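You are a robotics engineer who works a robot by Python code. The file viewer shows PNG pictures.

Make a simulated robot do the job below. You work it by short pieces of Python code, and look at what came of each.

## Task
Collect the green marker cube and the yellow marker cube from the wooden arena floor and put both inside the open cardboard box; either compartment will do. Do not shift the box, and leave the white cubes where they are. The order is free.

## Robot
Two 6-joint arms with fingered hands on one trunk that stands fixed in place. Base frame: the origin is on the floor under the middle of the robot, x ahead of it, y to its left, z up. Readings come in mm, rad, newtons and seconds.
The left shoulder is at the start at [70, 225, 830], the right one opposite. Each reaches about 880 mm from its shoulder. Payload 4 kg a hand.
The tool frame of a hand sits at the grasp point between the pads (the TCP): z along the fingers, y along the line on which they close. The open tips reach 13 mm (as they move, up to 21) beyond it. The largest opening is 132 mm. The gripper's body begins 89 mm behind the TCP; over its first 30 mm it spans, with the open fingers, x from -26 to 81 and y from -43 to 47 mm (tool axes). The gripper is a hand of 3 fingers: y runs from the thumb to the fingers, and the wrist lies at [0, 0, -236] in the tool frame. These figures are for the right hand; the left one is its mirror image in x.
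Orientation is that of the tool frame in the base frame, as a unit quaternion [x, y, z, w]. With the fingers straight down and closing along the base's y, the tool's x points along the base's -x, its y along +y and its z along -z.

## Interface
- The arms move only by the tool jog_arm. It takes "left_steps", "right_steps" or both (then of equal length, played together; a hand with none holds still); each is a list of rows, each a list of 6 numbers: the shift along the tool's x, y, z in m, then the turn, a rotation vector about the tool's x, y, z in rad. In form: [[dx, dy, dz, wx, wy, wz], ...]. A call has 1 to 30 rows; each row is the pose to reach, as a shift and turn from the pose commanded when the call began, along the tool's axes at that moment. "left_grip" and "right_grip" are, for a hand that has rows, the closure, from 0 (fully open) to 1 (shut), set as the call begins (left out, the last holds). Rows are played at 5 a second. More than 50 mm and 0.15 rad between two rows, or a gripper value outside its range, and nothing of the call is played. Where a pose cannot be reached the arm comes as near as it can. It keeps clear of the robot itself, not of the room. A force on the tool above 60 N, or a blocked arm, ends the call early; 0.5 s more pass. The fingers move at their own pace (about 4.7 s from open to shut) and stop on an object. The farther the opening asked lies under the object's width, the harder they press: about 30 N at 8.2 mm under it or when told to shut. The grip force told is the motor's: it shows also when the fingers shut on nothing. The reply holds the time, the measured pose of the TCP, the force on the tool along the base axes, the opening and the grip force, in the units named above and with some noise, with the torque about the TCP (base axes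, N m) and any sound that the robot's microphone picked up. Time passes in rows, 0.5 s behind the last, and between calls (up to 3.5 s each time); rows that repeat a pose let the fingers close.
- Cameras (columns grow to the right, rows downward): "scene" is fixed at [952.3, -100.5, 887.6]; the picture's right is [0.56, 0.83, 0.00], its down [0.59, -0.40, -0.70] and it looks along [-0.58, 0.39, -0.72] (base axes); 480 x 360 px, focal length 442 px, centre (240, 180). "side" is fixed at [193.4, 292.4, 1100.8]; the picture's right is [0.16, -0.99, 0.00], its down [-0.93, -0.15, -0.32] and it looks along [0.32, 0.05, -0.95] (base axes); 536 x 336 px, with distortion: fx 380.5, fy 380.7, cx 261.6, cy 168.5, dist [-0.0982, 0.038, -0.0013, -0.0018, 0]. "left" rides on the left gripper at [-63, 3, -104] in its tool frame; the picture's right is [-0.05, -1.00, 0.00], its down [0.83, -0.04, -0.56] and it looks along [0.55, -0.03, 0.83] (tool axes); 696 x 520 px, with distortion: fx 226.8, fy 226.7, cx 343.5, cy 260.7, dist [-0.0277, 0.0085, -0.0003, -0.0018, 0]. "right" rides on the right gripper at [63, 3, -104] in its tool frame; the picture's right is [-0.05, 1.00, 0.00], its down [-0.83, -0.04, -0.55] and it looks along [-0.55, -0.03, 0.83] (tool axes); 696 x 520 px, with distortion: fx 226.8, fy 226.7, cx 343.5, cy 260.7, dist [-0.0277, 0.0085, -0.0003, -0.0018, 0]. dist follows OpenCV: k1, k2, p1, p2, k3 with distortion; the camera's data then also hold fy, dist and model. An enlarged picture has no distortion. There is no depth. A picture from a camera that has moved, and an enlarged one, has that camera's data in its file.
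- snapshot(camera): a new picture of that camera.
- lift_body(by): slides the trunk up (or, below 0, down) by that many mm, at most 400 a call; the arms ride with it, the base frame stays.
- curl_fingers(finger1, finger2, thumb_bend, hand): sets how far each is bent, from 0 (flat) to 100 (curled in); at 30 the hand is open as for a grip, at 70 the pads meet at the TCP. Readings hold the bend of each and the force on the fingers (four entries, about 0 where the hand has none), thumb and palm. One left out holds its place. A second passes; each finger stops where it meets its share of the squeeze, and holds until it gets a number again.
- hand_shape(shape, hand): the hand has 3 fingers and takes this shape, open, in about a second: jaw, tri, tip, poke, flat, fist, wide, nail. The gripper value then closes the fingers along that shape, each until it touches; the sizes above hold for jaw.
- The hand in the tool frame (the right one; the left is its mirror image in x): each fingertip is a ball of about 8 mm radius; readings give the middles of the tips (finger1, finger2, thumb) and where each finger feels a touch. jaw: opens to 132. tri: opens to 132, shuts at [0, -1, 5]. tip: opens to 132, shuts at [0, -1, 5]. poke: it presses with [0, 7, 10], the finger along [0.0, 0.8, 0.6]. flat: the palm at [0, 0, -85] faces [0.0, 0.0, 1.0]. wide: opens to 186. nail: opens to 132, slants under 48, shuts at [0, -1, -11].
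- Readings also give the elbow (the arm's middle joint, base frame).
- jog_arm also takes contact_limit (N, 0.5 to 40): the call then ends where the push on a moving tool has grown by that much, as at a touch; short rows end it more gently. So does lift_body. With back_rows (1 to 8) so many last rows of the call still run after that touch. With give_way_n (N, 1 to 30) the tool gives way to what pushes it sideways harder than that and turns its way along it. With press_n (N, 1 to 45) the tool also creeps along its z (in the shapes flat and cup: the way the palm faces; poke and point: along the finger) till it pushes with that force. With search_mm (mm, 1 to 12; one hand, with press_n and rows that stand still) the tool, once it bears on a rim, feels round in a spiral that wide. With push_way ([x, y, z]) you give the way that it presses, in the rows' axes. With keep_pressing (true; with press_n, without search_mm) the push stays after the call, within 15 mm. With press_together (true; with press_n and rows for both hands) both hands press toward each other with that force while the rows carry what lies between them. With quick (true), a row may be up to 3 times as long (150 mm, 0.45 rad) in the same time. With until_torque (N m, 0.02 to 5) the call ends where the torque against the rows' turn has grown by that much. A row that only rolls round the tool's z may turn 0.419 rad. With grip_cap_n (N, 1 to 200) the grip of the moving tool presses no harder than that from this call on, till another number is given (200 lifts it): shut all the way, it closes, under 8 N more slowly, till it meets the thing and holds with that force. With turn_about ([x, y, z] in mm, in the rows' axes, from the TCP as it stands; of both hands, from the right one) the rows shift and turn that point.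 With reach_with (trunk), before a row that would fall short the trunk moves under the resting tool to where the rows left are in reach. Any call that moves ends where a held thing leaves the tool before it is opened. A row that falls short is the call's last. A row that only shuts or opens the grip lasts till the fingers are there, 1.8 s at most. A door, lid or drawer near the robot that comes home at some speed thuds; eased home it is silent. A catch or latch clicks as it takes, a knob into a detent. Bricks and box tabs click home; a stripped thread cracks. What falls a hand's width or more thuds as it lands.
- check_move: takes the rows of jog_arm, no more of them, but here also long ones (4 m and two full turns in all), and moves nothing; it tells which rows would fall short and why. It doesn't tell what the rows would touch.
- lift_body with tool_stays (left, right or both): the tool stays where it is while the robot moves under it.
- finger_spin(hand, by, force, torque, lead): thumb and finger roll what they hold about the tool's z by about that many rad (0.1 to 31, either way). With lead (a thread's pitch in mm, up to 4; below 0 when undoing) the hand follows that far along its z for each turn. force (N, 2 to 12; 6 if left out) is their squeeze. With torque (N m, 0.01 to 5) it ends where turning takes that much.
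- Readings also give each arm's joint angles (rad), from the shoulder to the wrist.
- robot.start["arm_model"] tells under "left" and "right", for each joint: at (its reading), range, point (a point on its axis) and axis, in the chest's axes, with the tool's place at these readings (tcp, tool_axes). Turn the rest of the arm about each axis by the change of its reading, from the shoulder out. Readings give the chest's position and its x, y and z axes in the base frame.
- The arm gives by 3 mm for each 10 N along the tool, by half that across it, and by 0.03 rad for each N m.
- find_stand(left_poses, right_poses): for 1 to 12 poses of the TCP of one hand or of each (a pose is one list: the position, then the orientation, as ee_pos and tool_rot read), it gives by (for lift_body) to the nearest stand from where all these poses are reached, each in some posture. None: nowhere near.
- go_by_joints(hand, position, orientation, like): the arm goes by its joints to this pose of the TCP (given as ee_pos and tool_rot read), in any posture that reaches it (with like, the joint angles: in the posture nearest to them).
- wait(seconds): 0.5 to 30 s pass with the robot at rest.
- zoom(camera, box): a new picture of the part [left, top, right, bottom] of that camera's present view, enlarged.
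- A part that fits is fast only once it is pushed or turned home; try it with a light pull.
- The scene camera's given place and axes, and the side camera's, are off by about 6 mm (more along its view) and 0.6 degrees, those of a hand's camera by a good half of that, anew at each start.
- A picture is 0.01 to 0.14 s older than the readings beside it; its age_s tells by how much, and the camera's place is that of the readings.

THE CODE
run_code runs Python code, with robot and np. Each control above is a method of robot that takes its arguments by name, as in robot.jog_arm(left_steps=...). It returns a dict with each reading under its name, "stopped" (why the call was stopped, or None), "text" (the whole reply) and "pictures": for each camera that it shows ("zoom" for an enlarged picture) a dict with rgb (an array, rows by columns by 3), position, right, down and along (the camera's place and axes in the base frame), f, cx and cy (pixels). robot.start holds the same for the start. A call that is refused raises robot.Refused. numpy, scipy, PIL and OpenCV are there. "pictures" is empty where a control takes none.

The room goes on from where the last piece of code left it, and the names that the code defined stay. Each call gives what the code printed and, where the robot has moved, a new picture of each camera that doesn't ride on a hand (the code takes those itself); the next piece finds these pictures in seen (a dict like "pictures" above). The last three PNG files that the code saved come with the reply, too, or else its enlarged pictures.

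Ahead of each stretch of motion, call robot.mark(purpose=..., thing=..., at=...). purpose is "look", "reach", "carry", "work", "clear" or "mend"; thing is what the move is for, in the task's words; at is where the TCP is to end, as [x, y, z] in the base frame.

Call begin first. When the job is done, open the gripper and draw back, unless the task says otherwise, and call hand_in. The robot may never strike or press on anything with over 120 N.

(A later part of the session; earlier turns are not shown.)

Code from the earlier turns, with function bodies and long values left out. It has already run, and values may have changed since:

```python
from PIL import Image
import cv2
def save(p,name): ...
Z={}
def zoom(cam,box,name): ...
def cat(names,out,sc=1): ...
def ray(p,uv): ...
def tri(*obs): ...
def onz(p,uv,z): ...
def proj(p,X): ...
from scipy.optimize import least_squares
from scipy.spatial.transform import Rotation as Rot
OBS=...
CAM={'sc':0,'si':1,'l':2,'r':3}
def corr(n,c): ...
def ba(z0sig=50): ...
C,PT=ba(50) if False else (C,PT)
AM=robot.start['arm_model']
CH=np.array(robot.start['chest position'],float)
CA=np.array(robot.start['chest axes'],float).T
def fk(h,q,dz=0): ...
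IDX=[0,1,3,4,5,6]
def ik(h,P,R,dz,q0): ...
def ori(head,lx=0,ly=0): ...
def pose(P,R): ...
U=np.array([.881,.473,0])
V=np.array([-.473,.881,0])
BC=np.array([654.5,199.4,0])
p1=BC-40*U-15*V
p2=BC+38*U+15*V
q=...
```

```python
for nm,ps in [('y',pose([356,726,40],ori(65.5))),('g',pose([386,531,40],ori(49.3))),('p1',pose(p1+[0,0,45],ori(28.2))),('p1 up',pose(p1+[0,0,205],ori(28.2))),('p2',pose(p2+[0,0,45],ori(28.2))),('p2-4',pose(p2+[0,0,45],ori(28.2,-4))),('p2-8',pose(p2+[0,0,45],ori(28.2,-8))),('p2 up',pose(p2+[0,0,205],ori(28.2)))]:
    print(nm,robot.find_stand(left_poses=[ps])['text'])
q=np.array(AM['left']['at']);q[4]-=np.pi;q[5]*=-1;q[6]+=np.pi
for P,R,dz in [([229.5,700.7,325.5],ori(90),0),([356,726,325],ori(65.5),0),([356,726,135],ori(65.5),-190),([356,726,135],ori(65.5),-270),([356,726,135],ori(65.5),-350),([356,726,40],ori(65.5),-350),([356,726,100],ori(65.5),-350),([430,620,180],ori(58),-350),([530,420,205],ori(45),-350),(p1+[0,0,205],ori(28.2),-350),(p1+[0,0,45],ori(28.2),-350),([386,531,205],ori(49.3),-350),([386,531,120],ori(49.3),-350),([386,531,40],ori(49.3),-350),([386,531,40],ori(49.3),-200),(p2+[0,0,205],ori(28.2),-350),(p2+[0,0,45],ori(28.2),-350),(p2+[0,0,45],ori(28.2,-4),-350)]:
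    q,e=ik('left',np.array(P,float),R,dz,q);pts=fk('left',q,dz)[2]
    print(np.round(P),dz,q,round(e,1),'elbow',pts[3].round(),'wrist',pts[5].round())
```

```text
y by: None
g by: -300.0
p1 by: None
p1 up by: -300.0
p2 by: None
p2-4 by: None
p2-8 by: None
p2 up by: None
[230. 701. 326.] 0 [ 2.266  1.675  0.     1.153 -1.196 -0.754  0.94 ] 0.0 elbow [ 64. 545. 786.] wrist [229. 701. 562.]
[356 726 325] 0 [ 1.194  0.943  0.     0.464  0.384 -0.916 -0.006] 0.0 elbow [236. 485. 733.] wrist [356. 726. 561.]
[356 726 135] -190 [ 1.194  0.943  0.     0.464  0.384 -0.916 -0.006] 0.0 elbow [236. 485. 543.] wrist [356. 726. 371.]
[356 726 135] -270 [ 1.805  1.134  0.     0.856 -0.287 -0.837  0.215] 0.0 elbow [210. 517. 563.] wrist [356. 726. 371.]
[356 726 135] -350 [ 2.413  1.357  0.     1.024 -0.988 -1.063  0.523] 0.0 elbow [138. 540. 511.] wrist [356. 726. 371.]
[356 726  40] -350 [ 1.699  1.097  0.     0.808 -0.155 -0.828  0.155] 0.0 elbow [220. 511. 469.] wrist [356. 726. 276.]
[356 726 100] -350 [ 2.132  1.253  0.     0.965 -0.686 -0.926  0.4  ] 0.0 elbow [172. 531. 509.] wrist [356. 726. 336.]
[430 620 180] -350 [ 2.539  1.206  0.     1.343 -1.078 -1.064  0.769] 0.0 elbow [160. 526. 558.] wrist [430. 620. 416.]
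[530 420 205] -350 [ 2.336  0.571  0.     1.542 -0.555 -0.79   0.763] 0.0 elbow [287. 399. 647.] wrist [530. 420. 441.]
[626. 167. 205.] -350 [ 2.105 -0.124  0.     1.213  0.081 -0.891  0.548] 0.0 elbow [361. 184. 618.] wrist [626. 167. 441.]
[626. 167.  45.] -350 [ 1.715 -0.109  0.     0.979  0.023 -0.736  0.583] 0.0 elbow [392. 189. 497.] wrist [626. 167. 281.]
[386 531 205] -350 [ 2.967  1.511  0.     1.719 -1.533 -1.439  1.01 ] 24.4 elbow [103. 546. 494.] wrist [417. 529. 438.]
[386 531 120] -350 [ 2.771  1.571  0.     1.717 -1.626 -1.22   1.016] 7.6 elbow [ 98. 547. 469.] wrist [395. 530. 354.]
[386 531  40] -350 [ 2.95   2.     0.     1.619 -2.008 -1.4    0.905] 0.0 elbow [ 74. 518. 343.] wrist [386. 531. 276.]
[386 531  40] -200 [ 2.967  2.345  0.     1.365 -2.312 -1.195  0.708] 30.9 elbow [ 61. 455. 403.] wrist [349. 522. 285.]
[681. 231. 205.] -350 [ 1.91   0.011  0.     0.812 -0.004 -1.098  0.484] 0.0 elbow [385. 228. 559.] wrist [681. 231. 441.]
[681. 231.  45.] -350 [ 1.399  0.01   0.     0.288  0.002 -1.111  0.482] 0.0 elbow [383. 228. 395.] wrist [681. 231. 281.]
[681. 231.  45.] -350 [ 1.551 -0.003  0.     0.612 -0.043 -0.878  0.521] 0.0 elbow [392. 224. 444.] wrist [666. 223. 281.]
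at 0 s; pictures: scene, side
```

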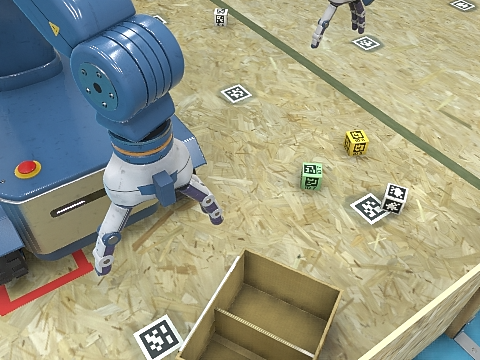

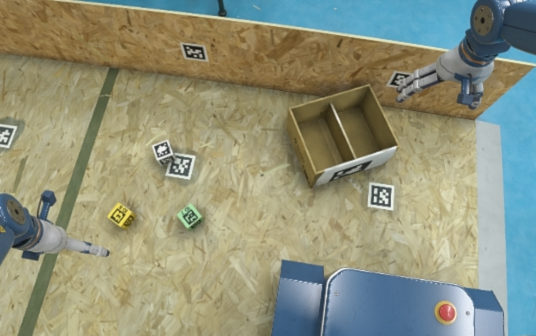

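```python
q=np.array([2.105,-0.124,0,1.213,0.081,-0.891,0.548])
for P,R,dz in [(p1+[0,0,205],ori(28.2),-350),([520,350,195],ori(38),-350),([450,460,150],ori(46),-350),([410,510,110],ori(49.3),-350),([390,528,85],ori(49.3),-350),([386,531,70],ori(49.3),-350),([386,531,55],ori(49.3),-350),([386,531,40],ori(49.3),-350),([386,531,40],ori(49.3),-330),([386,531,70],ori(49.3),-330),([386,531,100],ori(49.3),-330)]:
    q,e=ik('left',np.array(P,float),R,dz,q);pts=fk('left',q,dz)[2]
    print(np.round(P),dz,q,round(e,1),'elbow',pts[3].round(),'wrist',pts[5].round())
for ly in (8,-8):
  q=np.array([2,1,0,1.5,-.8,-0.7,0.9])
  for z in (40,70,100,130):
    q,e=ik('left',np.array([386,531,z],float),ori(49.3,0,ly),-350,q);pts=fk('left',q,-350)[2]
    print(ly,z,q,round(e,1),'elbow',pts[3].round(),'wrist',pts[5].round())
qa=np.array(AM['left']['at'])
qb,e=ik('left',np.array([356,726,345.]),ori(65.5),0,[1.3,1,0,.6,.3,-.9,0]);print(qb,e)
for s in np.linspace(0,1,6):
    p,R,_=fk('left',qa+(qb-qa)*s);print(p.round(),R[:,2])
```

```text
[626. 167. 205.] -350 [ 2.105 -0.124  0.     1.213  0.081 -0.891  0.548] 0.0 elbow [361. 184. 618.] wrist [626. 167. 441.]
[520 350 195] -350 [ 2.343  0.412  0.     1.692 -0.471 -0.663  0.742] 0.0 elbow [303. 353. 665.] wrist [520. 350. 431.]
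[450 460 150] -350 [ 2.424  0.922  0.     1.749 -1.067 -0.756  1.011] 0.0 elbow [221. 481. 607.] wrist [450. 460. 386.]
[410 510 110] -350 [ 2.464  1.207  0.     1.718 -1.326 -0.849  1.045] 0.0 elbow [166. 526. 551.] wrist [410. 510. 346.]
[390 528  85] -350 [ 2.466  1.326  0.     1.695 -1.427 -0.872  1.019] 0.0 elbow [143. 537. 522.] wrist [390. 528. 321.]
[386 531  70] -350 [ 2.386  1.286  0.     1.675 -1.383 -0.791  1.001] 0.0 elbow [155. 534. 526.] wrist [386. 531. 306.]
[386 531  55] -350 [ 2.28   1.208  0.     1.648 -1.296 -0.685  0.975] 0.0 elbow [177. 526. 532.] wrist [386. 531. 291.]
[386 531  40] -350 [ 2.186  1.142  0.     1.619 -1.207 -0.596  0.94 ] 0.0 elbow [197. 518. 533.] wrist [386. 531. 276.]
[386 531  40] -330 [ 2.07   1.065  0.     1.578 -1.076 -0.496  0.873] 0.0 elbow [222. 507. 549.] wrist [386. 531. 276.]
[386 531  70] -330 [ 2.248  1.185  0.     1.639 -1.267 -0.654  0.964] 0.0 elbow [184. 523. 553.] wrist [386. 531. 306.]
[386 531 100] -330 [ 2.467  1.349  0.     1.691 -1.446 -0.875  1.014] 0.0 elbow [138. 539. 537.] wrist [386. 531. 336.]
8 40 [ 2.091  0.976  0.     1.597 -1.163 -0.621  1.031] 0.0 elbow [242. 492. 544.] wrist [411. 510. 274.]
8 70 [ 2.237  1.062  0.     1.653 -1.274 -0.749  1.071] 0.0 elbow [212. 506. 554.] wrist [411. 510. 304.]
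8 100 [ 2.391  1.157  0.     1.7   -1.367 -0.897  1.091] 0.0 elbow [181. 520. 555.] wrist [411. 510. 334.]
8 130 [ 2.557  1.262  0.     1.738 -1.452 -1.067  1.099] 0.0 elbow [150. 532. 545.] wrist [411. 510. 364.]
-8 40 [ 2.316  1.35   0.     1.622 -1.264 -0.627  0.826] 0.0 elbow [143. 539. 506.] wrist [361. 552. 274.]
-8 70 [ 2.602  1.571  0.     1.647 -1.512 -0.936  0.891] 7.6 elbow [ 96. 547. 465.] wrist [370. 553. 301.]
-8 100 [ 2.689  1.571  0.     1.645 -1.505 -1.045  0.893] 19.5 elbow [ 97. 547. 467.] wrist [384. 553. 328.]
-8 130 [ 2.779  1.571  0.     1.643 -1.499 -1.155  0.898] 29.2 elbow [ 98. 547. 469.] wrist [397. 554. 357.]
[ 1.371  0.99   0.     0.61   0.22  -0.862  0.018] 3.0365964254500695e-13
[223. 701. 318.] [ 0.017  0.002 -1.   ]
[231. 841. 372.] [ 0.05   0.456 -0.888]
[300. 900. 430.] [ 0.267  0.62  -0.738]
[379. 873. 438.] [ 0.456  0.481 -0.749]
[404. 799. 395.] [ 0.383  0.204 -0.901]
[356. 726. 345.] [ 0.  0. -1.]
at 0 s; pictures: none, as the robot has not moved
```

```python
from scipy.spatial.transform import Slerp
from scipy.interpolate import PchipInterpolator
last=robot.start
def cur(h): return np.array(last[h+'_ee_pos'],float),Rot.from_quat(last[h+'_tool_rot']).as_matrix()
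def show(r,hs=('left',)):
    global last;last=r
    print('t',r['t'],'stopped',r['stopped'],'trunk',r.get('trunk travel left (down, up)'))
    for h in hs:
        R=Rot.from_quat(r[h+'_tool_rot']).as_matrix()
        print(h,r[h+'_ee_pos'],'head',round(np.degrees(np.arctan2(R[1,1],R[0,1])),1),'z',R[:,2],'F',r[h+'_ft_force'],'w',r[h+'_grip_width'],'gf',r[h+'_finger_force'],r[h+'_finger forces'],'q',r[h+'_joint angles'],'elbow',r[h+'_elbow'])
    for l in r['text'].splitlines():
        if not l.startswith(('left_','right_','t:','chest','trunk')) or 'touch' in l: print('  >',l)
def rows(h,wps,step=35,ease=True,n=None):
    P0,R0=cur(h);Ps=np.array([P0]+[np.array(w[0],float) for w in wps]);Rs=Rot.from_matrix([R0]+[w[1] for w in wps])
    seg=np.maximum(np.linalg.norm(np.diff(Ps,axis=0),axis=1),(Rs[:-1].inv()*Rs[1:]).magnitude()*330)+1e-6
    s=np.r_[0,np.cumsum(seg)];f=PchipInterpolator(s,Ps);sl=Slerp(s,Rs)
    if n is None: n=int(np.ceil(s[-1]/step))+(2 if ease else 0)
    w=np.ones(n)
    if ease: w=np.minimum(1,np.minimum(np.arange(1,n+1),np.arange(n,0,-1))/3)
    t=np.minimum(np.cumsum(w)/w.sum()*s[-1],s[-1])
    return [list(map(float,np.r_[R0.T@(f(a)-P0)/1000,Rot.from_matrix(R0.T@sl(a).as_matrix()).as_rotvec()])) for a in t]
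rw=rows('right',[([560,-160,440],ori(90))])
print(robot.check_move(right_steps=rw)['text'])
robot.mark(purpose='clear',thing='open cardboard box',at=[560,-160,440])
show(robot.jog_arm(right_steps=rw),('left','right'))
robot.mark(purpose='reach',thing='yellow marker cube',at=[356,726,345])
ps=pose([356,726,345],ori(65.5))
show(robot.go_by_joints(hand='left',position=ps[:3],orientation=ps[3:],like=list(map(float,qb))),('left','right'))
Z['L1']=robot.snapshot(camera='left')['pictures']['left'];save(Z['L1'],'a.png')
```

```text
every row is in reach
right fingertips at the last pose, as now bent (base frame): [[547.0, -87.0, 434.0], [571.0, -87.0, 434.0], [560.0, -236.0, 435.0]]
t 2.8 stopped None trunk [-363.0, 477.0]
left [229.5, 700.2, 325.1] head 90.0 z [-0.002  0.002 -1.   ] F [0.6, 0.1, -0.5] w 132.0 gf 0.0 [0.0, 0.1, 0.0, 0.1, 0.0, 0.1] q [2.265, 1.7, 0.0, 1.15, 1.941, 0.731, -2.218] elbow [56.0, 546.6, 780.6]
right [558.4, -161.4, 437.7] head 89.8 z [ 0.  0. -1.] F [-0.4, -0.1, -0.1] w 131.9 gf 0.2 [0.1, 0.0, 0.1, 0.1, 0.1, 0.1] q [2.014, -0.175, 0.0, 1.522, 0.154, -0.473, -1.545] elbow [371.8, -167.8, 938.9]
  > right joints allow a turn about the tool's z of: [4.538, -1.396]
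t 6.2 stopped None trunk [-363.0, 477.0]
left [356.0, 724.9, 345.1] head 65.6 z [-0.005 -0.003 -1.   ] F [1.3, -1.6, -0.1] w 132.0 gf 0.0 [0.1, 0.0, 0.1, 0.1, 0.0, 0.0] q [1.388, 1.007, 0.0, 0.651, 0.227, -0.829, -0.01] elbow [235.3, 500.7, 766.0]
right [558.5, -161.4, 437.8] head 89.8 z [ 0.  0. -1.] F [-0.3, -0.1, -0.7] w 131.9 gf 0.1 [0.0, 0.1, 0.0, 0.0, 0.0, 0.0] q [2.016, -0.175, 0.0, 1.522, 0.154, -0.473, -1.545] elbow [371.8, -167.8, 938.9]
at 6 s; pictures: scene, side, a.png
```

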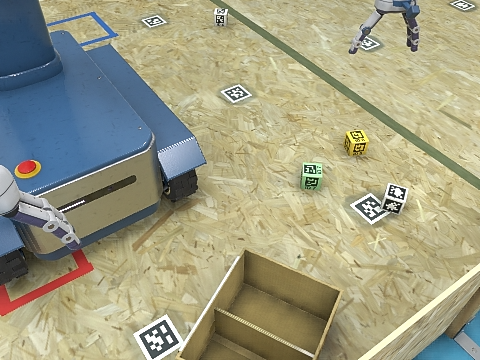

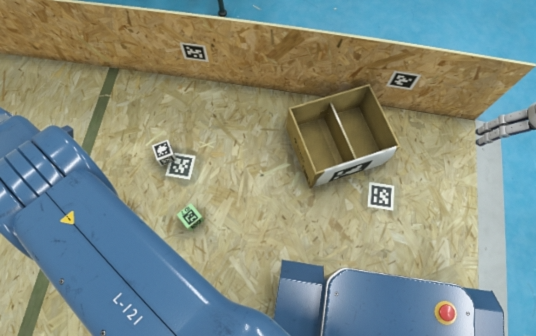

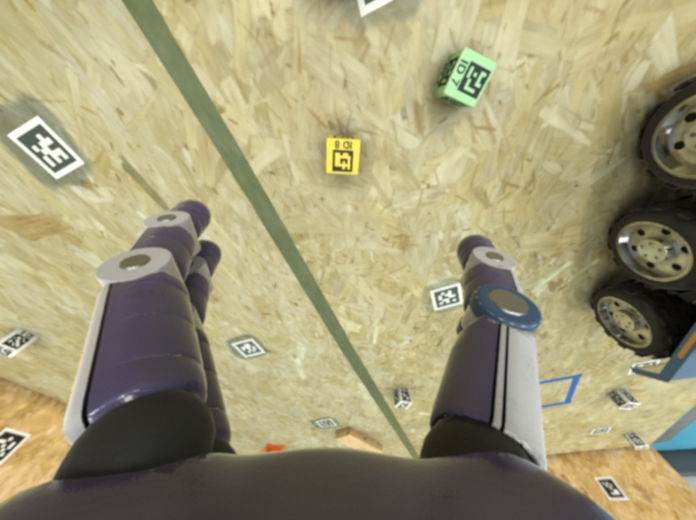

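```python
def zoom(cam,box,name):
    p=robot.zoom(camera=cam,box=[int(b) for b in box])['pictures']['zoom']; Z[name]=p; return p
zoom('left',[310,130,376,180],'l_y1');zoom('left',[420,42,515,112],'l_g1')
cat(['l_y1','l_g1'],'a.png')
robot.mark(purpose='reach',thing='yellow marker cube',at=[356,725,135])
show(robot.lift_body(by=-210),('left','right'))
Z['L2']=robot.snapshot(camera='left')['pictures']['left']
c=proj(Z['L2'],[356,726,55]);zoom('left',[c[0]-66,c[1]-50,c[0]+66,c[1]+50],'l_y2')
cat(['L2','l_y2'],'b.png')
```

```text
t 9.2 stopped None trunk [-153.0, 687.0]
left [356.8, 725.4, 135.6] head 65.6 z [-0.005 -0.003 -1.   ] F [-0.9, 0.1, 0.1] w 132.0 gf 0.0 [0.0, 0.0, 0.1, 0.0, 0.0, 0.0] q [1.379, 0.998, 0.0, 0.634, 0.236, -0.84, -0.003] elbow [235.5, 496.4, 559.1]
right [558.5, -161.4, 228.1] head 89.8 z [ 0.  0. -1.] F [-1.5, 0.2, 0.7] w 131.9 gf 0.0 [0.0, 0.1, 0.1, 0.0, 0.0, 0.1] q [2.011, -0.173, 0.0, 1.506, 0.148, -0.483, -1.541] elbow [370.6, -169.2, 727.2]
at 9 s; pictures: scene, side, a.png, b.png
```

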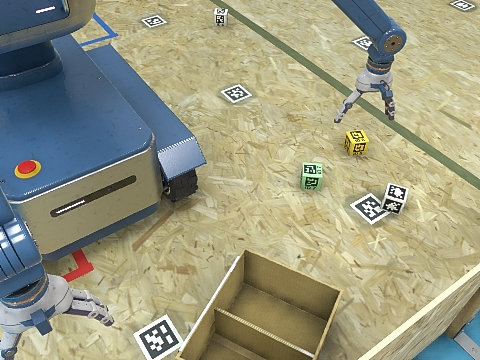

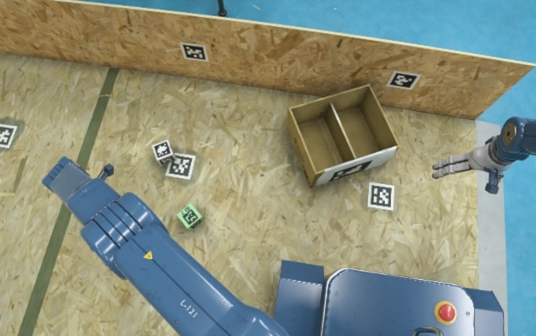

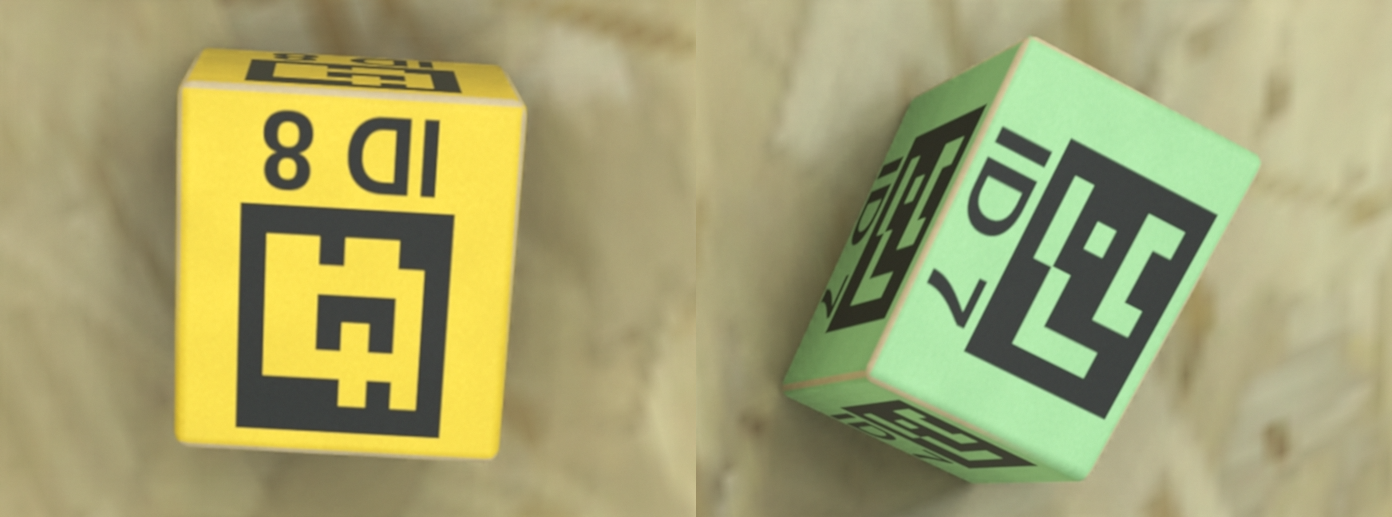

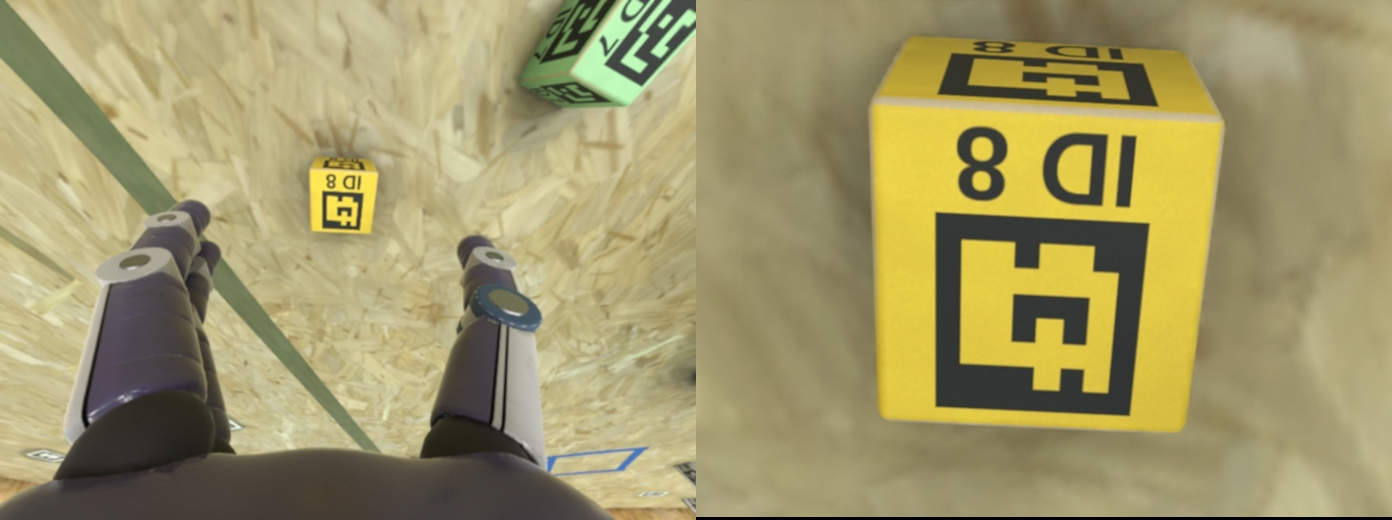

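```python
for n,d in {'l_y1':{'yA':(241,203),'yB':(454,215),'yC':(439,438),'yD':(236,427)},
            'l_y2':{'yA':(239,212),'yB':(453,224),'yC':(434,416),'yD':(240,406)},
            'l_g1':{'gA':(268,350),'gB':(375,139),'gC':(522,214),'gD':(409,419)}}.items():
    for k,uv in d.items(): OBS[k].append((n,uv))
C,PT=ba(50)
Y=np.mean([PT['y%d'%i] for i in (1,2,3,4)],0);G=np.mean([PT['g%d'%i] for i in (1,2,3,4)],0)
print(Y,G,[np.linalg.norm(PT['y%d'%i]-PT['y%d'%(i%4+1)]) for i in (1,2,3,4)])
for k in ('b1','b2','b3','b4','d2'):print(k,PT[k])
show(robot.lift_body(by=-140,tool_stays='both'),('left','right'))
```

```text
cost 76.10025221726815 z0 16.357522480172776 2.6397486201574414 zt 67.36237891619318
[[-1.419  0.506  0.736 -1.638  1.169 -0.775]
 [ 0.535  0.799  0.59   1.741  0.123 -0.652]
 [ 4.866 -0.733 -0.227 -1.587 -0.479 -2.319]
 [-1.586  0.559 -1.467  0.294 -0.787 -0.386]]
[354.531 715.767  67.328] [384.392 522.507  67.188] [np.float64(49.939701293078855), np.float64(50.147483575831686), np.float64(50.914222921926225), np.float64(50.04719076180839)]
b1 [532.373 200.203 148.624]
b2 [714.371 298.128 147.388]
b3 [829.3    76.142 151.469]
b4 [649.207 -20.535 147.554]
d2 [767.348 178.645 122.148]
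t 11.9 stopped None trunk [-13.0, 827.0]
left [356.6, 726.5, 136.6] head 65.6 z [-0.003 -0.003 -1.   ] F [-0.1, 0.6, 0.1] w 132.0 gf 0.0 [0.0, 0.0, 0.1, 0.1, 0.0, 0.0] q [2.442, 1.386, 0.0, 1.035, -1.019, -1.056, 0.527] elbow [132.6, 542.3, 503.8]
right [558.5, -160.6, 229.5] head 89.8 z [ 0.  0. -1.] F [0.0, -0.1, 0.6] w 131.9 gf 0.1 [0.1, 0.0, 0.0, 0.0, 0.0, 0.0] q [2.351, -0.194, 0.0, 1.623, 0.204, -0.709, -1.583] elbow [314.9, -161.8, 684.6]
at 12 s; pictures: scene, side
```

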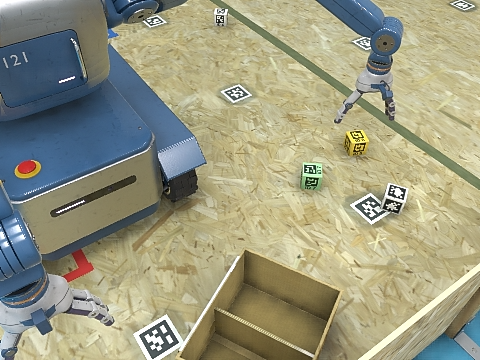

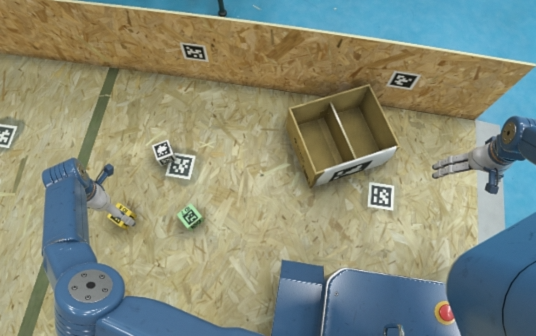

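```python
for zt in (55,65):
  for n in ('l_y','l_y1','l_y2','sc_y','si_y'):
    P=np.array([onz(Z[n],dict(OBS[k])[n],zt) for k in ('yA','yB','yC','yD')])
    print(zt,n,P.mean(0),np.linalg.norm(P-np.roll(P,1,0),axis=1))
for k in ('yA','yB','yC','yD'):print(tri(*[(Z[n],dict(OBS[k])[n]) for n in ('l_y1','l_y2')]))
def overlay(p,pts,rad=8):
    im=np.ascontiguousarray(np.asarray(p['rgb']).astype(np.uint8)).copy()
    for X in pts:
        uv=proj(p,X);r=p['f']*rad/((np.array(X)-p['position'])@p['along'])
        cv2.circle(im,(int(round(uv[0])),int(round(uv[1]))),max(2,int(r)),(255,0,0),1)
    return {'rgb':im}
def tips(h='left'):
    P,R=cur(h);return [P+R@np.array(t) for t in last[h+'_fingertips']]
Z['L3']=robot.snapshot(camera='left')['pictures']['left']
Z['o1']=overlay(Z['L3'],tips())
Z['o2']=overlay(zoom('scene',[320,70,410,160],'sc_h'),tips())
Z['o3']=overlay(zoom('side',[80,165,150,235],'si_h'),tips())
cat(['o1','o2','o3'],'a.png')
Z['o2']=overlay(zoom('scene',[0,270,130,360],'sc_hr'),tips('right'))
Z['o3']=overlay(zoom('side',[420,135,510,200],'si_hr'),tips('right'))
Z['R3']=robot.snapshot(camera='right')['pictures']['right']
Z['o1']=overlay(Z['R3'],tips('right'))
cat(['o1','o2','o3'],'b.png')
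```

```text
55 l_y [351.606 727.793  55.   ] [32.922 32.067 33.329 33.028]
55 l_y1 [350.846 727.911  55.   ] [33.04  33.068 33.071 33.137]
55 l_y2 [347.727 730.845  55.   ] [33.961 34.184 34.01  34.156]
55 sc_y [320.936 745.519  55.   ] [33.43  31.988 33.995 33.096]
55 si_y [341.722 727.614  55.   ] [32.076 32.552 32.811 32.162]
65 l_y [350.009 727.121  65.   ] [32.04  31.208 32.436 32.144]
65 l_y1 [352.51  727.264  65.   ] [32.202 32.229 32.233 32.296]
65 l_y2 [351.419 729.352  65.   ] [32.128 32.338 32.174 32.311]
65 sc_y [328.519 735.357  65.   ] [33.029 31.604 33.587 32.699]
65 si_y [340.304 723.452  65.   ] [31.769 32.24  32.497 31.855]
(array([375.531, 734.639,  77.163]), [np.float64(0.5), np.float64(0.5)])
(array([361.769, 706.855,  72.974]), [np.float64(1.0), np.float64(1.0)])
(array([332.611, 719.844,  70.773]), [np.float64(0.9), np.float64(0.9)])
(array([346.185, 748.23 ,  72.087]), [np.float64(0.6), np.float64(0.6)])
at 12 s; pictures: a.png, b.png
```

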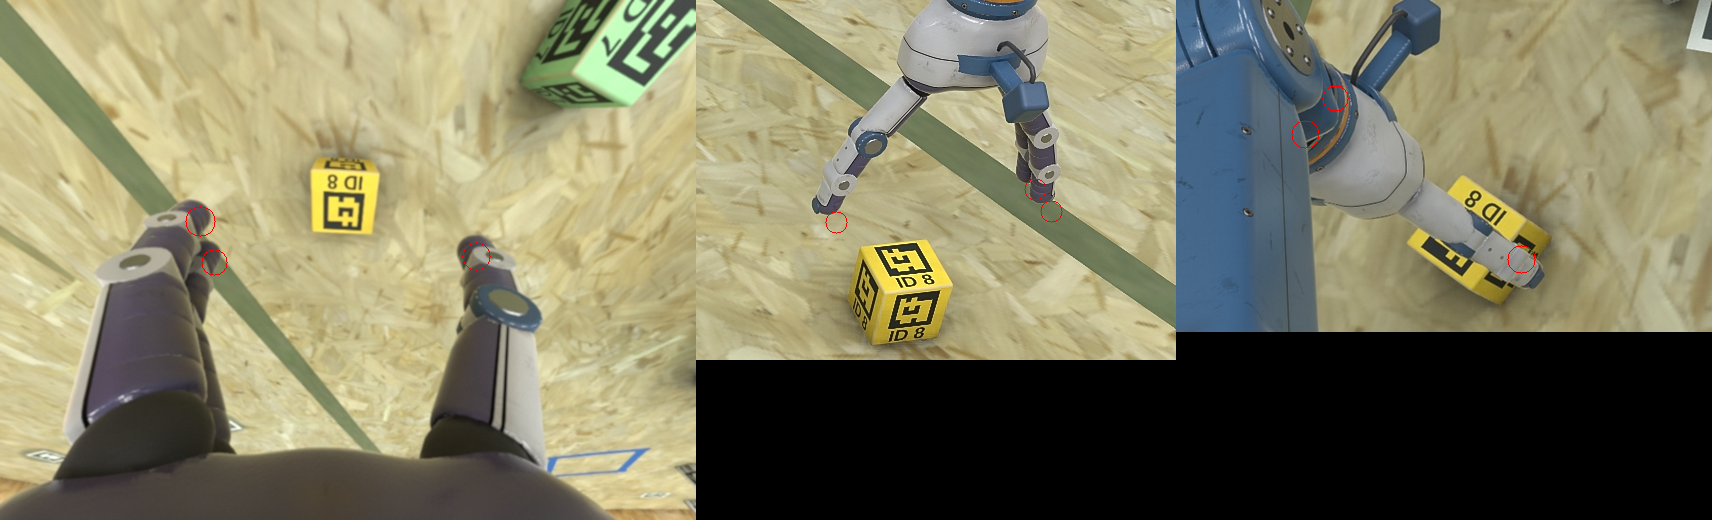

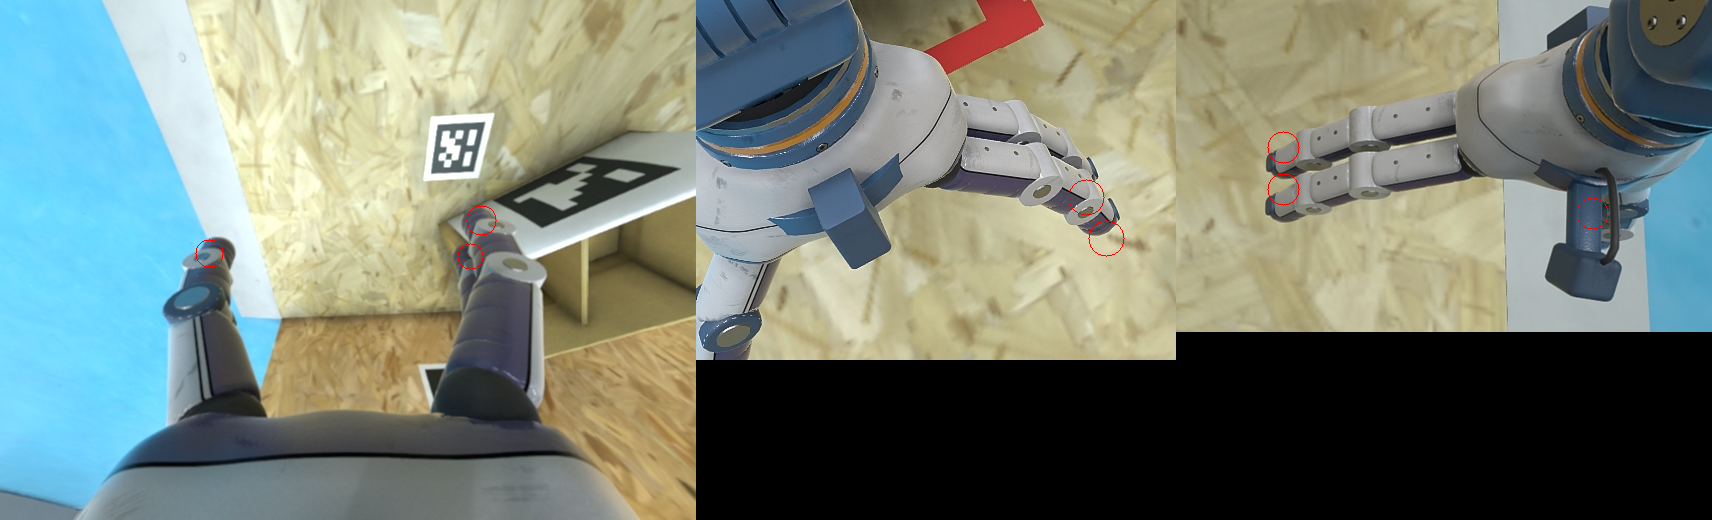

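```python
tgt=[354.5,726,54]
rw=rows('left',[(tgt,ori(65.6))],step=18)
print(robot.check_move(left_steps=rw)['text'])
robot.mark(purpose='reach',thing='yellow marker cube',at=tgt)
show(robot.jog_arm(left_steps=rw,left_grip=0.42,grip_cap_n=15))
if last['stopped'] is None and np.linalg.norm(last['left_ft_force'])<4:
    show(robot.jog_arm(left_steps=[[0]*6],left_grip=1.0,grip_cap_n=15))
print(last['left_fingertips'],last['left_bend'])
Z['L4']=robot.snapshot(camera='left')['pictures']['left']
Z['o1']=overlay(Z['L4'],tips());zoom('scene',[315,90,405,165],'sc_h4');zoom('side',[90,170,160,240],'si_h4')
cat(['o1','sc_h4','si_h4'],'a.png')
```

```text
every row is in reach
left fingertips at the last pose, as now bent (base frame): [[396.0, 788.0, 48.0], [374.0, 798.0, 48.0], [323.0, 658.0, 48.0]]
t 14.4 stopped None trunk [-13.0, 827.0]
left [354.8, 724.7, 53.5] head 65.5 z [-0.003  0.005 -1.   ] F [-0.5, -0.1, 0.3] w 76.5 gf 0.1 [0.0, 0.1, 0.1, 0.1, 0.1, 0.1] q [1.808, 1.145, 0.0, 0.883, -0.286, -0.796, 0.209] elbow [205.6, 519.1, 484.1]
  > left joints allow a turn about the tool's z of: [3.142, -2.793]
t 16.2 stopped None trunk [-13.0, 827.0]
left [354.7, 724.6, 53.4] head 65.5 z [-0.003  0.005 -1.   ] F [0.3, -0.7, -0.3] w 47.7 gf 14.6 [6.6, 6.8, 0.1, 0.0, 13.4, 0.1] q [1.81, 1.145, 0.0, 0.885, -0.288, -0.796, 0.211] elbow [204.8, 515.5, 484.3]
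  > left_touch: [[-11.5, 26.1, 5.7], [10.7, 25.3, 5.0], [0.0, -25.7, 4.0]]
  > left joints allow a turn about the tool's z of: [3.142, -2.793]
[[-12.5, 31.7, 5.0], [11.7, 31.4, 5.1], [-0.9, -31.2, 4.5]] [56.0, 56.0, 56.0]
at 16 s; pictures: scene, side, a.png
```

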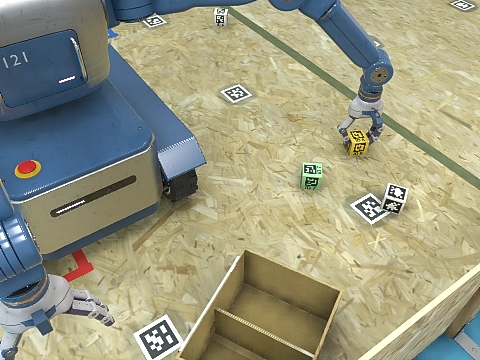

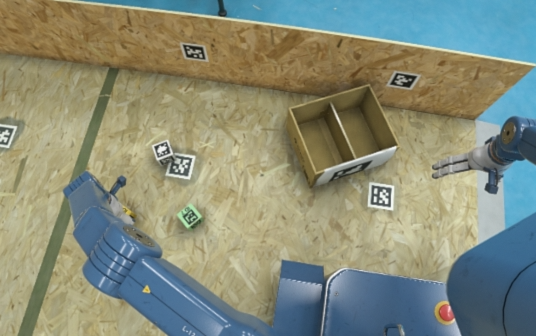

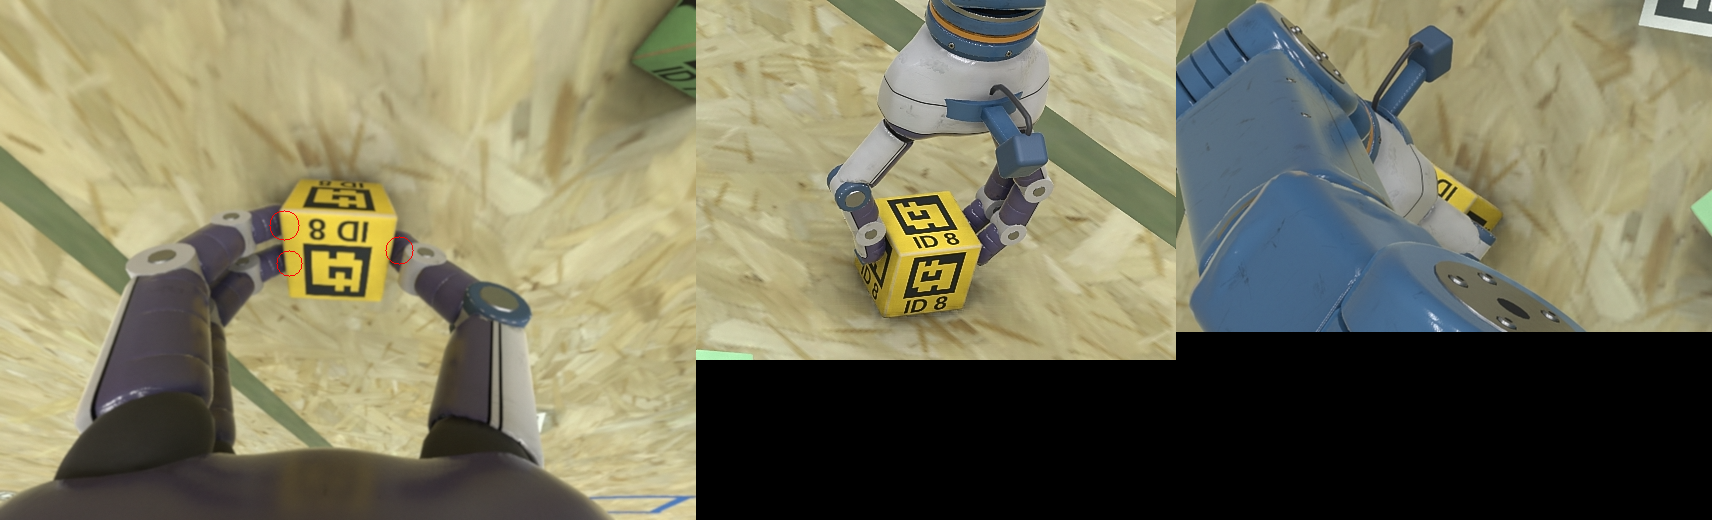

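```python
P,R=cur('left')
def toolpt(p,uv,x):
    o,d=ray(p,uv);o=R.T@(o-P);d=R.T@d;return o+d*(x-o[0])/d[0]
for nm,uv,xs in [('f mid',(161,256),(-24,-28)),('f mid out',(125,263),(-24,-28)),('f dist',(231,216),(-23,-26)),('f dist out',(208,220),(-23,-26)),('f base out',(77,420),(-20,-24)),('t mid',(502,301),(-13,-17)),('t mid out',(531,312),(-13,-17)),('t dist',(424,252),(-12,-15)),('t dist out',(445,258),(-12,-15))]:
    print(nm,[toolpt(Z['L4'],uv,x).round(1) for x in xs])
sc=corr('sc_h4',C)
for nm,a,b in [('f mid',(161,256),(344,191)),('f dist',(231,216),(318,236)),('t mid',(502,301),(157,199)),('t dist',(424,252),(174,238)),('cube c',(398,216),(218,253)),('cube d',(280,209),(286,245))]:
    X,e=tri((Z['L4'],a),(sc,b));print(nm,(R.T@(X-P)).round(1),e)
zoom('left',[240,170,440,320],'l_y4');zoom('scene',[328,108,392,160],'sc_h5');cat(['l_y4','sc_h5'],'a.png')
zoom('side',[280,78,405,195],'si_b2');zoom('right',[430,110,696,370],'r_b2');zoom('scene',[170,243,345,360],'sc_b2');cat(['si_b2','r_b2','sc_b2'],'b.png')
```

```text
f mid [array([-24. ,  58.3, -45.2]), array([-28. ,  52.9, -51. ])]
f mid out [array([-24. ,  65.9, -49.7]), array([-28. ,  59.8, -55.1])]
f dist [array([-23. ,  51.1, -10.2]), array([-26. ,  47.6, -16.9])]
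f dist out [array([-23. ,  58.7, -15.3]), array([-26. ,  54.7, -21.8])]
f base out [array([-20. ,  45. , -88.4]), array([-24. ,  41.3, -89.8])]
t mid [array([-13. , -54.3, -47.9]), array([-17. , -49.8, -52.2])]
t mid out [array([-13. , -61.4, -52.7]), array([-17. , -56.4, -56.7])]
t dist [array([-12. , -36.6, -15.4]), array([-15. , -34.3, -20.5])]
t dist out [array([-12. , -44.9, -19.9]), array([-15. , -42.1, -24.7])]
f mid [-37.9  39.3 -62.5] [np.float64(2.3), np.float64(2.3)]
f dist [-25.1  43.6 -15.8] [np.float64(4.3), np.float64(4.3)]
t mid [ -8.7 -58.9 -43.3] [np.float64(0.1), np.float64(0.1)]
t dist [ -6.4 -40.6  -7.8] [np.float64(1.0), np.float64(1.0)]
cube c [-27.4 -22.4 -12.6] [np.float64(0.4), np.float64(0.4)]
cube d [-24.6  25.6  -8.6] [np.float64(4.3), np.float64(4.3)]
at 16 s; pictures: a.png, b.png
```

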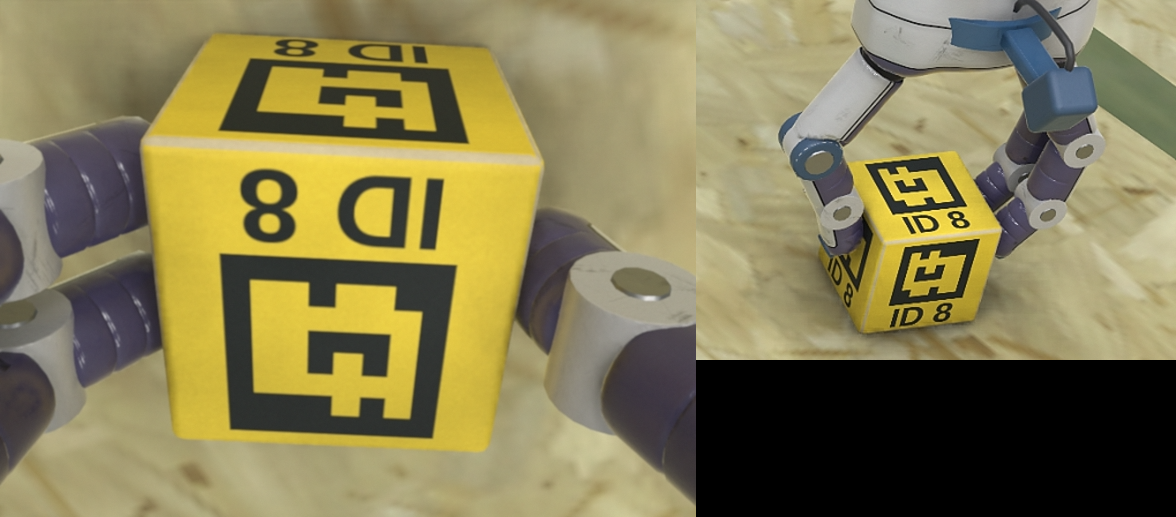

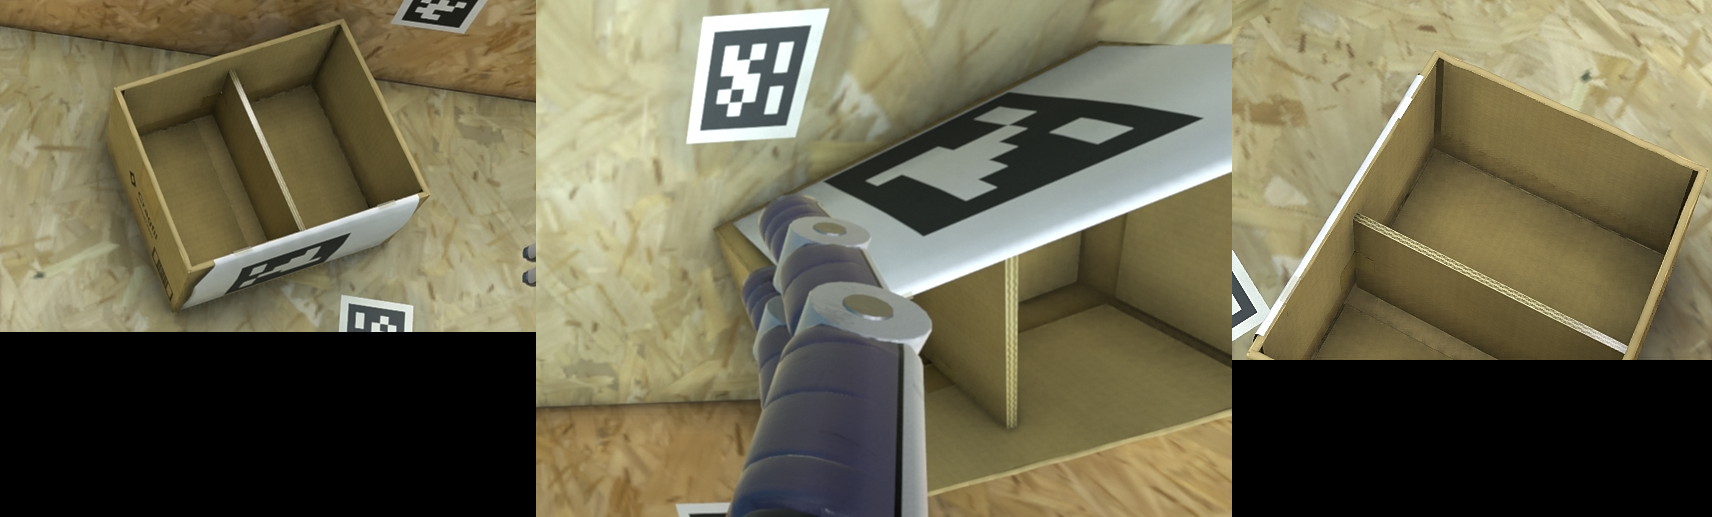

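```python
tgt=[649,195,215]
rw=rows('left',[([358,722,92],ori(65)),([435,620,160],ori(57)),([535,420,208],ori(43)),(tgt,ori(28.2))],step=40)
ck=robot.check_move(left_steps=rw)['text'];print(len(rw),ck)
if 'every row' in ck:
    robot.mark(purpose='carry',thing='yellow marker cube',at=[649,195,58])
    show(robot.jog_arm(left_steps=rw))
    Z['L5']=robot.snapshot(camera='left')['pictures']['left']
    Z['o1']=overlay(Z['L5'],[PT[k] for k in ('b1','b2','b3','b4','d2')],2)
    Image.fromarray(Z['o1']['rgb']).resize((1392,1040),Image.LANCZOS).save('a.png')
```

```text
19 every row is in reach
left fingertips at the last pose, as now bent (base frame): [[681.0, 201.0, 212.0], [670.0, 222.0, 211.0], [619.0, 181.0, 212.0]]
t 18.0 stopped stopped in row 8 (left hand): the held thing left the tool; the commanded pose is now the measured one trunk [-14.0, 826.0]
left [457.9, 576.5, 175.9] head 53.8 z [ 0.003  0.001 -1.   ] F [-0.7, -1.2, -0.1] w 18.6 gf 0.1 [0.0, 0.0, 0.0, 0.1, 0.1, 0.0] q [2.468, 1.093, 0.0, 1.435, -1.002, -0.944, 0.792] elbow [185.6, 510.8, 577.4]
  > left joints allow a turn about the tool's z of: [3.665, -2.094]
  > heard: thud
  > stopped in row 8 (left hand): the held thing left the tool; the commanded pose is now the measured one
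Traceback (most recent call last):
  File "code15", line 9, in <module>
    Z['o1']=overlay(Z['L5'],[PT[k] for k in ('b1','b2','b3','b4','d2')],2)
            ~~~~~~~^^^^^^^^^^^^^^^^^^^^^^^^^^^^^^^^^^^^^^^^^^^^^^^^^^^^^^^
  File "code12", line 11, in overlay
    cv2.circle(im,(int(round(uv[0])),int(round(uv[1]))),max(2,int(r)),(255,0,0),1)
    ~~~~~~~~~~^^^^^^^^^^^^^^^^^^^^^^^^^^^^^^^^^^^^^^^^^^^^^^^^^^^^^^^^^^^^^^^^^^^^
cv2.error: OpenCV(4.12.0) :-1: error: (-5:Bad argument) in function 'circle'
> Overload resolution failed:
>  - Can't parse 'center'. Sequence item with index 0 has a wrong type
>  - Can't parse 'center'. Sequence item with index 0 has a wrong type
at 18 s; pictures: scene, side
```

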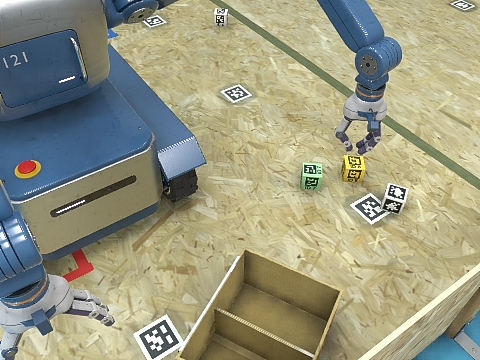

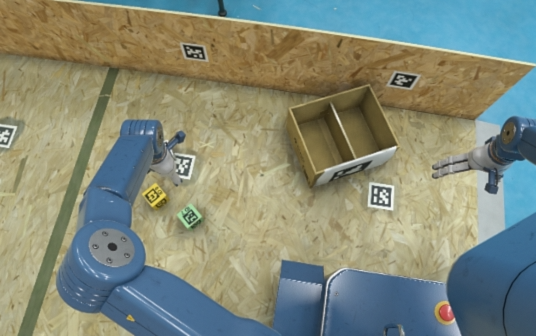

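```python
print(last['text'])
zoom('scene',[285,115,425,230],'sc_c2');zoom('side',[95,125,225,245],'si_c2');cat(['sc_c2','si_c2'],'a.png')
Z['L5']=robot.snapshot(camera='left')['pictures']['left']
c=proj(Z['L5'],[425,630,55]);zoom('left',[c[0]-80,c[1]-60,c[0]+80,c[1]+60],'l_y5');cat(['L5','l_y5'],'b.png')
c=proj(Z['L5'],[386,531,50]);zoom('left',[c[0]-66,c[1]-50,c[0]+66,c[1]+50],'l_g5');zoom('scene',[330,146,378,190],'sc_y5');cat(['l_g5','sc_y5'],'c.png')
```

```text
t: 18.0
left_ee_pos: [457.9, 576.5, 175.9]
left_tool_rot: [0.311, 0.951, 0.001, 0.001]
left_ft_force: [-0.7, -1.2, -0.1]
left_moment: [0.01, -0.03, -0.01]
left_grip_width: 18.6
left_finger_force: 0.1
left_shape: jaw
left_bend: [64.0, 64.0, 65.0]
left_finger forces: [0.0, 0.0, 0.0, 0.1, 0.1, 0.0]
left_fingertips: [[-11.6, 18.0, 4.4], [12.5, 18.1, 5.1], [-0.4, -17.8, 3.5]]
left_joint angles: [2.468, 1.093, 0.0, 1.435, -1.002, -0.944, 0.792]
left_elbow: [185.6, 510.8, 577.4]
right_ee_pos: [559.3, -159.9, 228.2]
right_tool_rot: [0.002, 1.0, -0.001, -0.001]
right_ft_force: [0.1, -0.4, -1.1]
right_moment: [0.01, 0.03, 0.02]
right_grip_width: 131.9
right_finger_force: 0.0
right_shape: jaw
right_bend: [30.0, 30.0, 30.0]
right_finger forces: [0.0, 0.0, 0.0, 0.0, 0.0, 0.0]
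right_fingertips: [[11.1, 74.1, 5.1], [-11.4, 74.1, 5.4], [-0.9, -75.3, 3.9]]
right_joint angles: [2.349, -0.194, 0.0, 1.623, 0.204, -0.707, -1.581]
right_elbow: [316.7, -164.2, 682.7]
left joints allow a turn about the tool's z of: [3.665, -2.094]
trunk travel left (down, up): [-14.0, 826.0]
chest position: [9.3, -0.9, 492.4]
chest axes: [[0.9998, 0.0, -0.0192], [0.0, 1.0, -0.0002], [0.0192, 0.0002, 0.9998]]
heard: thud
stopped in row 8 (left hand): the held thing left the tool; the commanded pose is now the measured one
at 19 s; pictures: a.png, b.png, c.png
```

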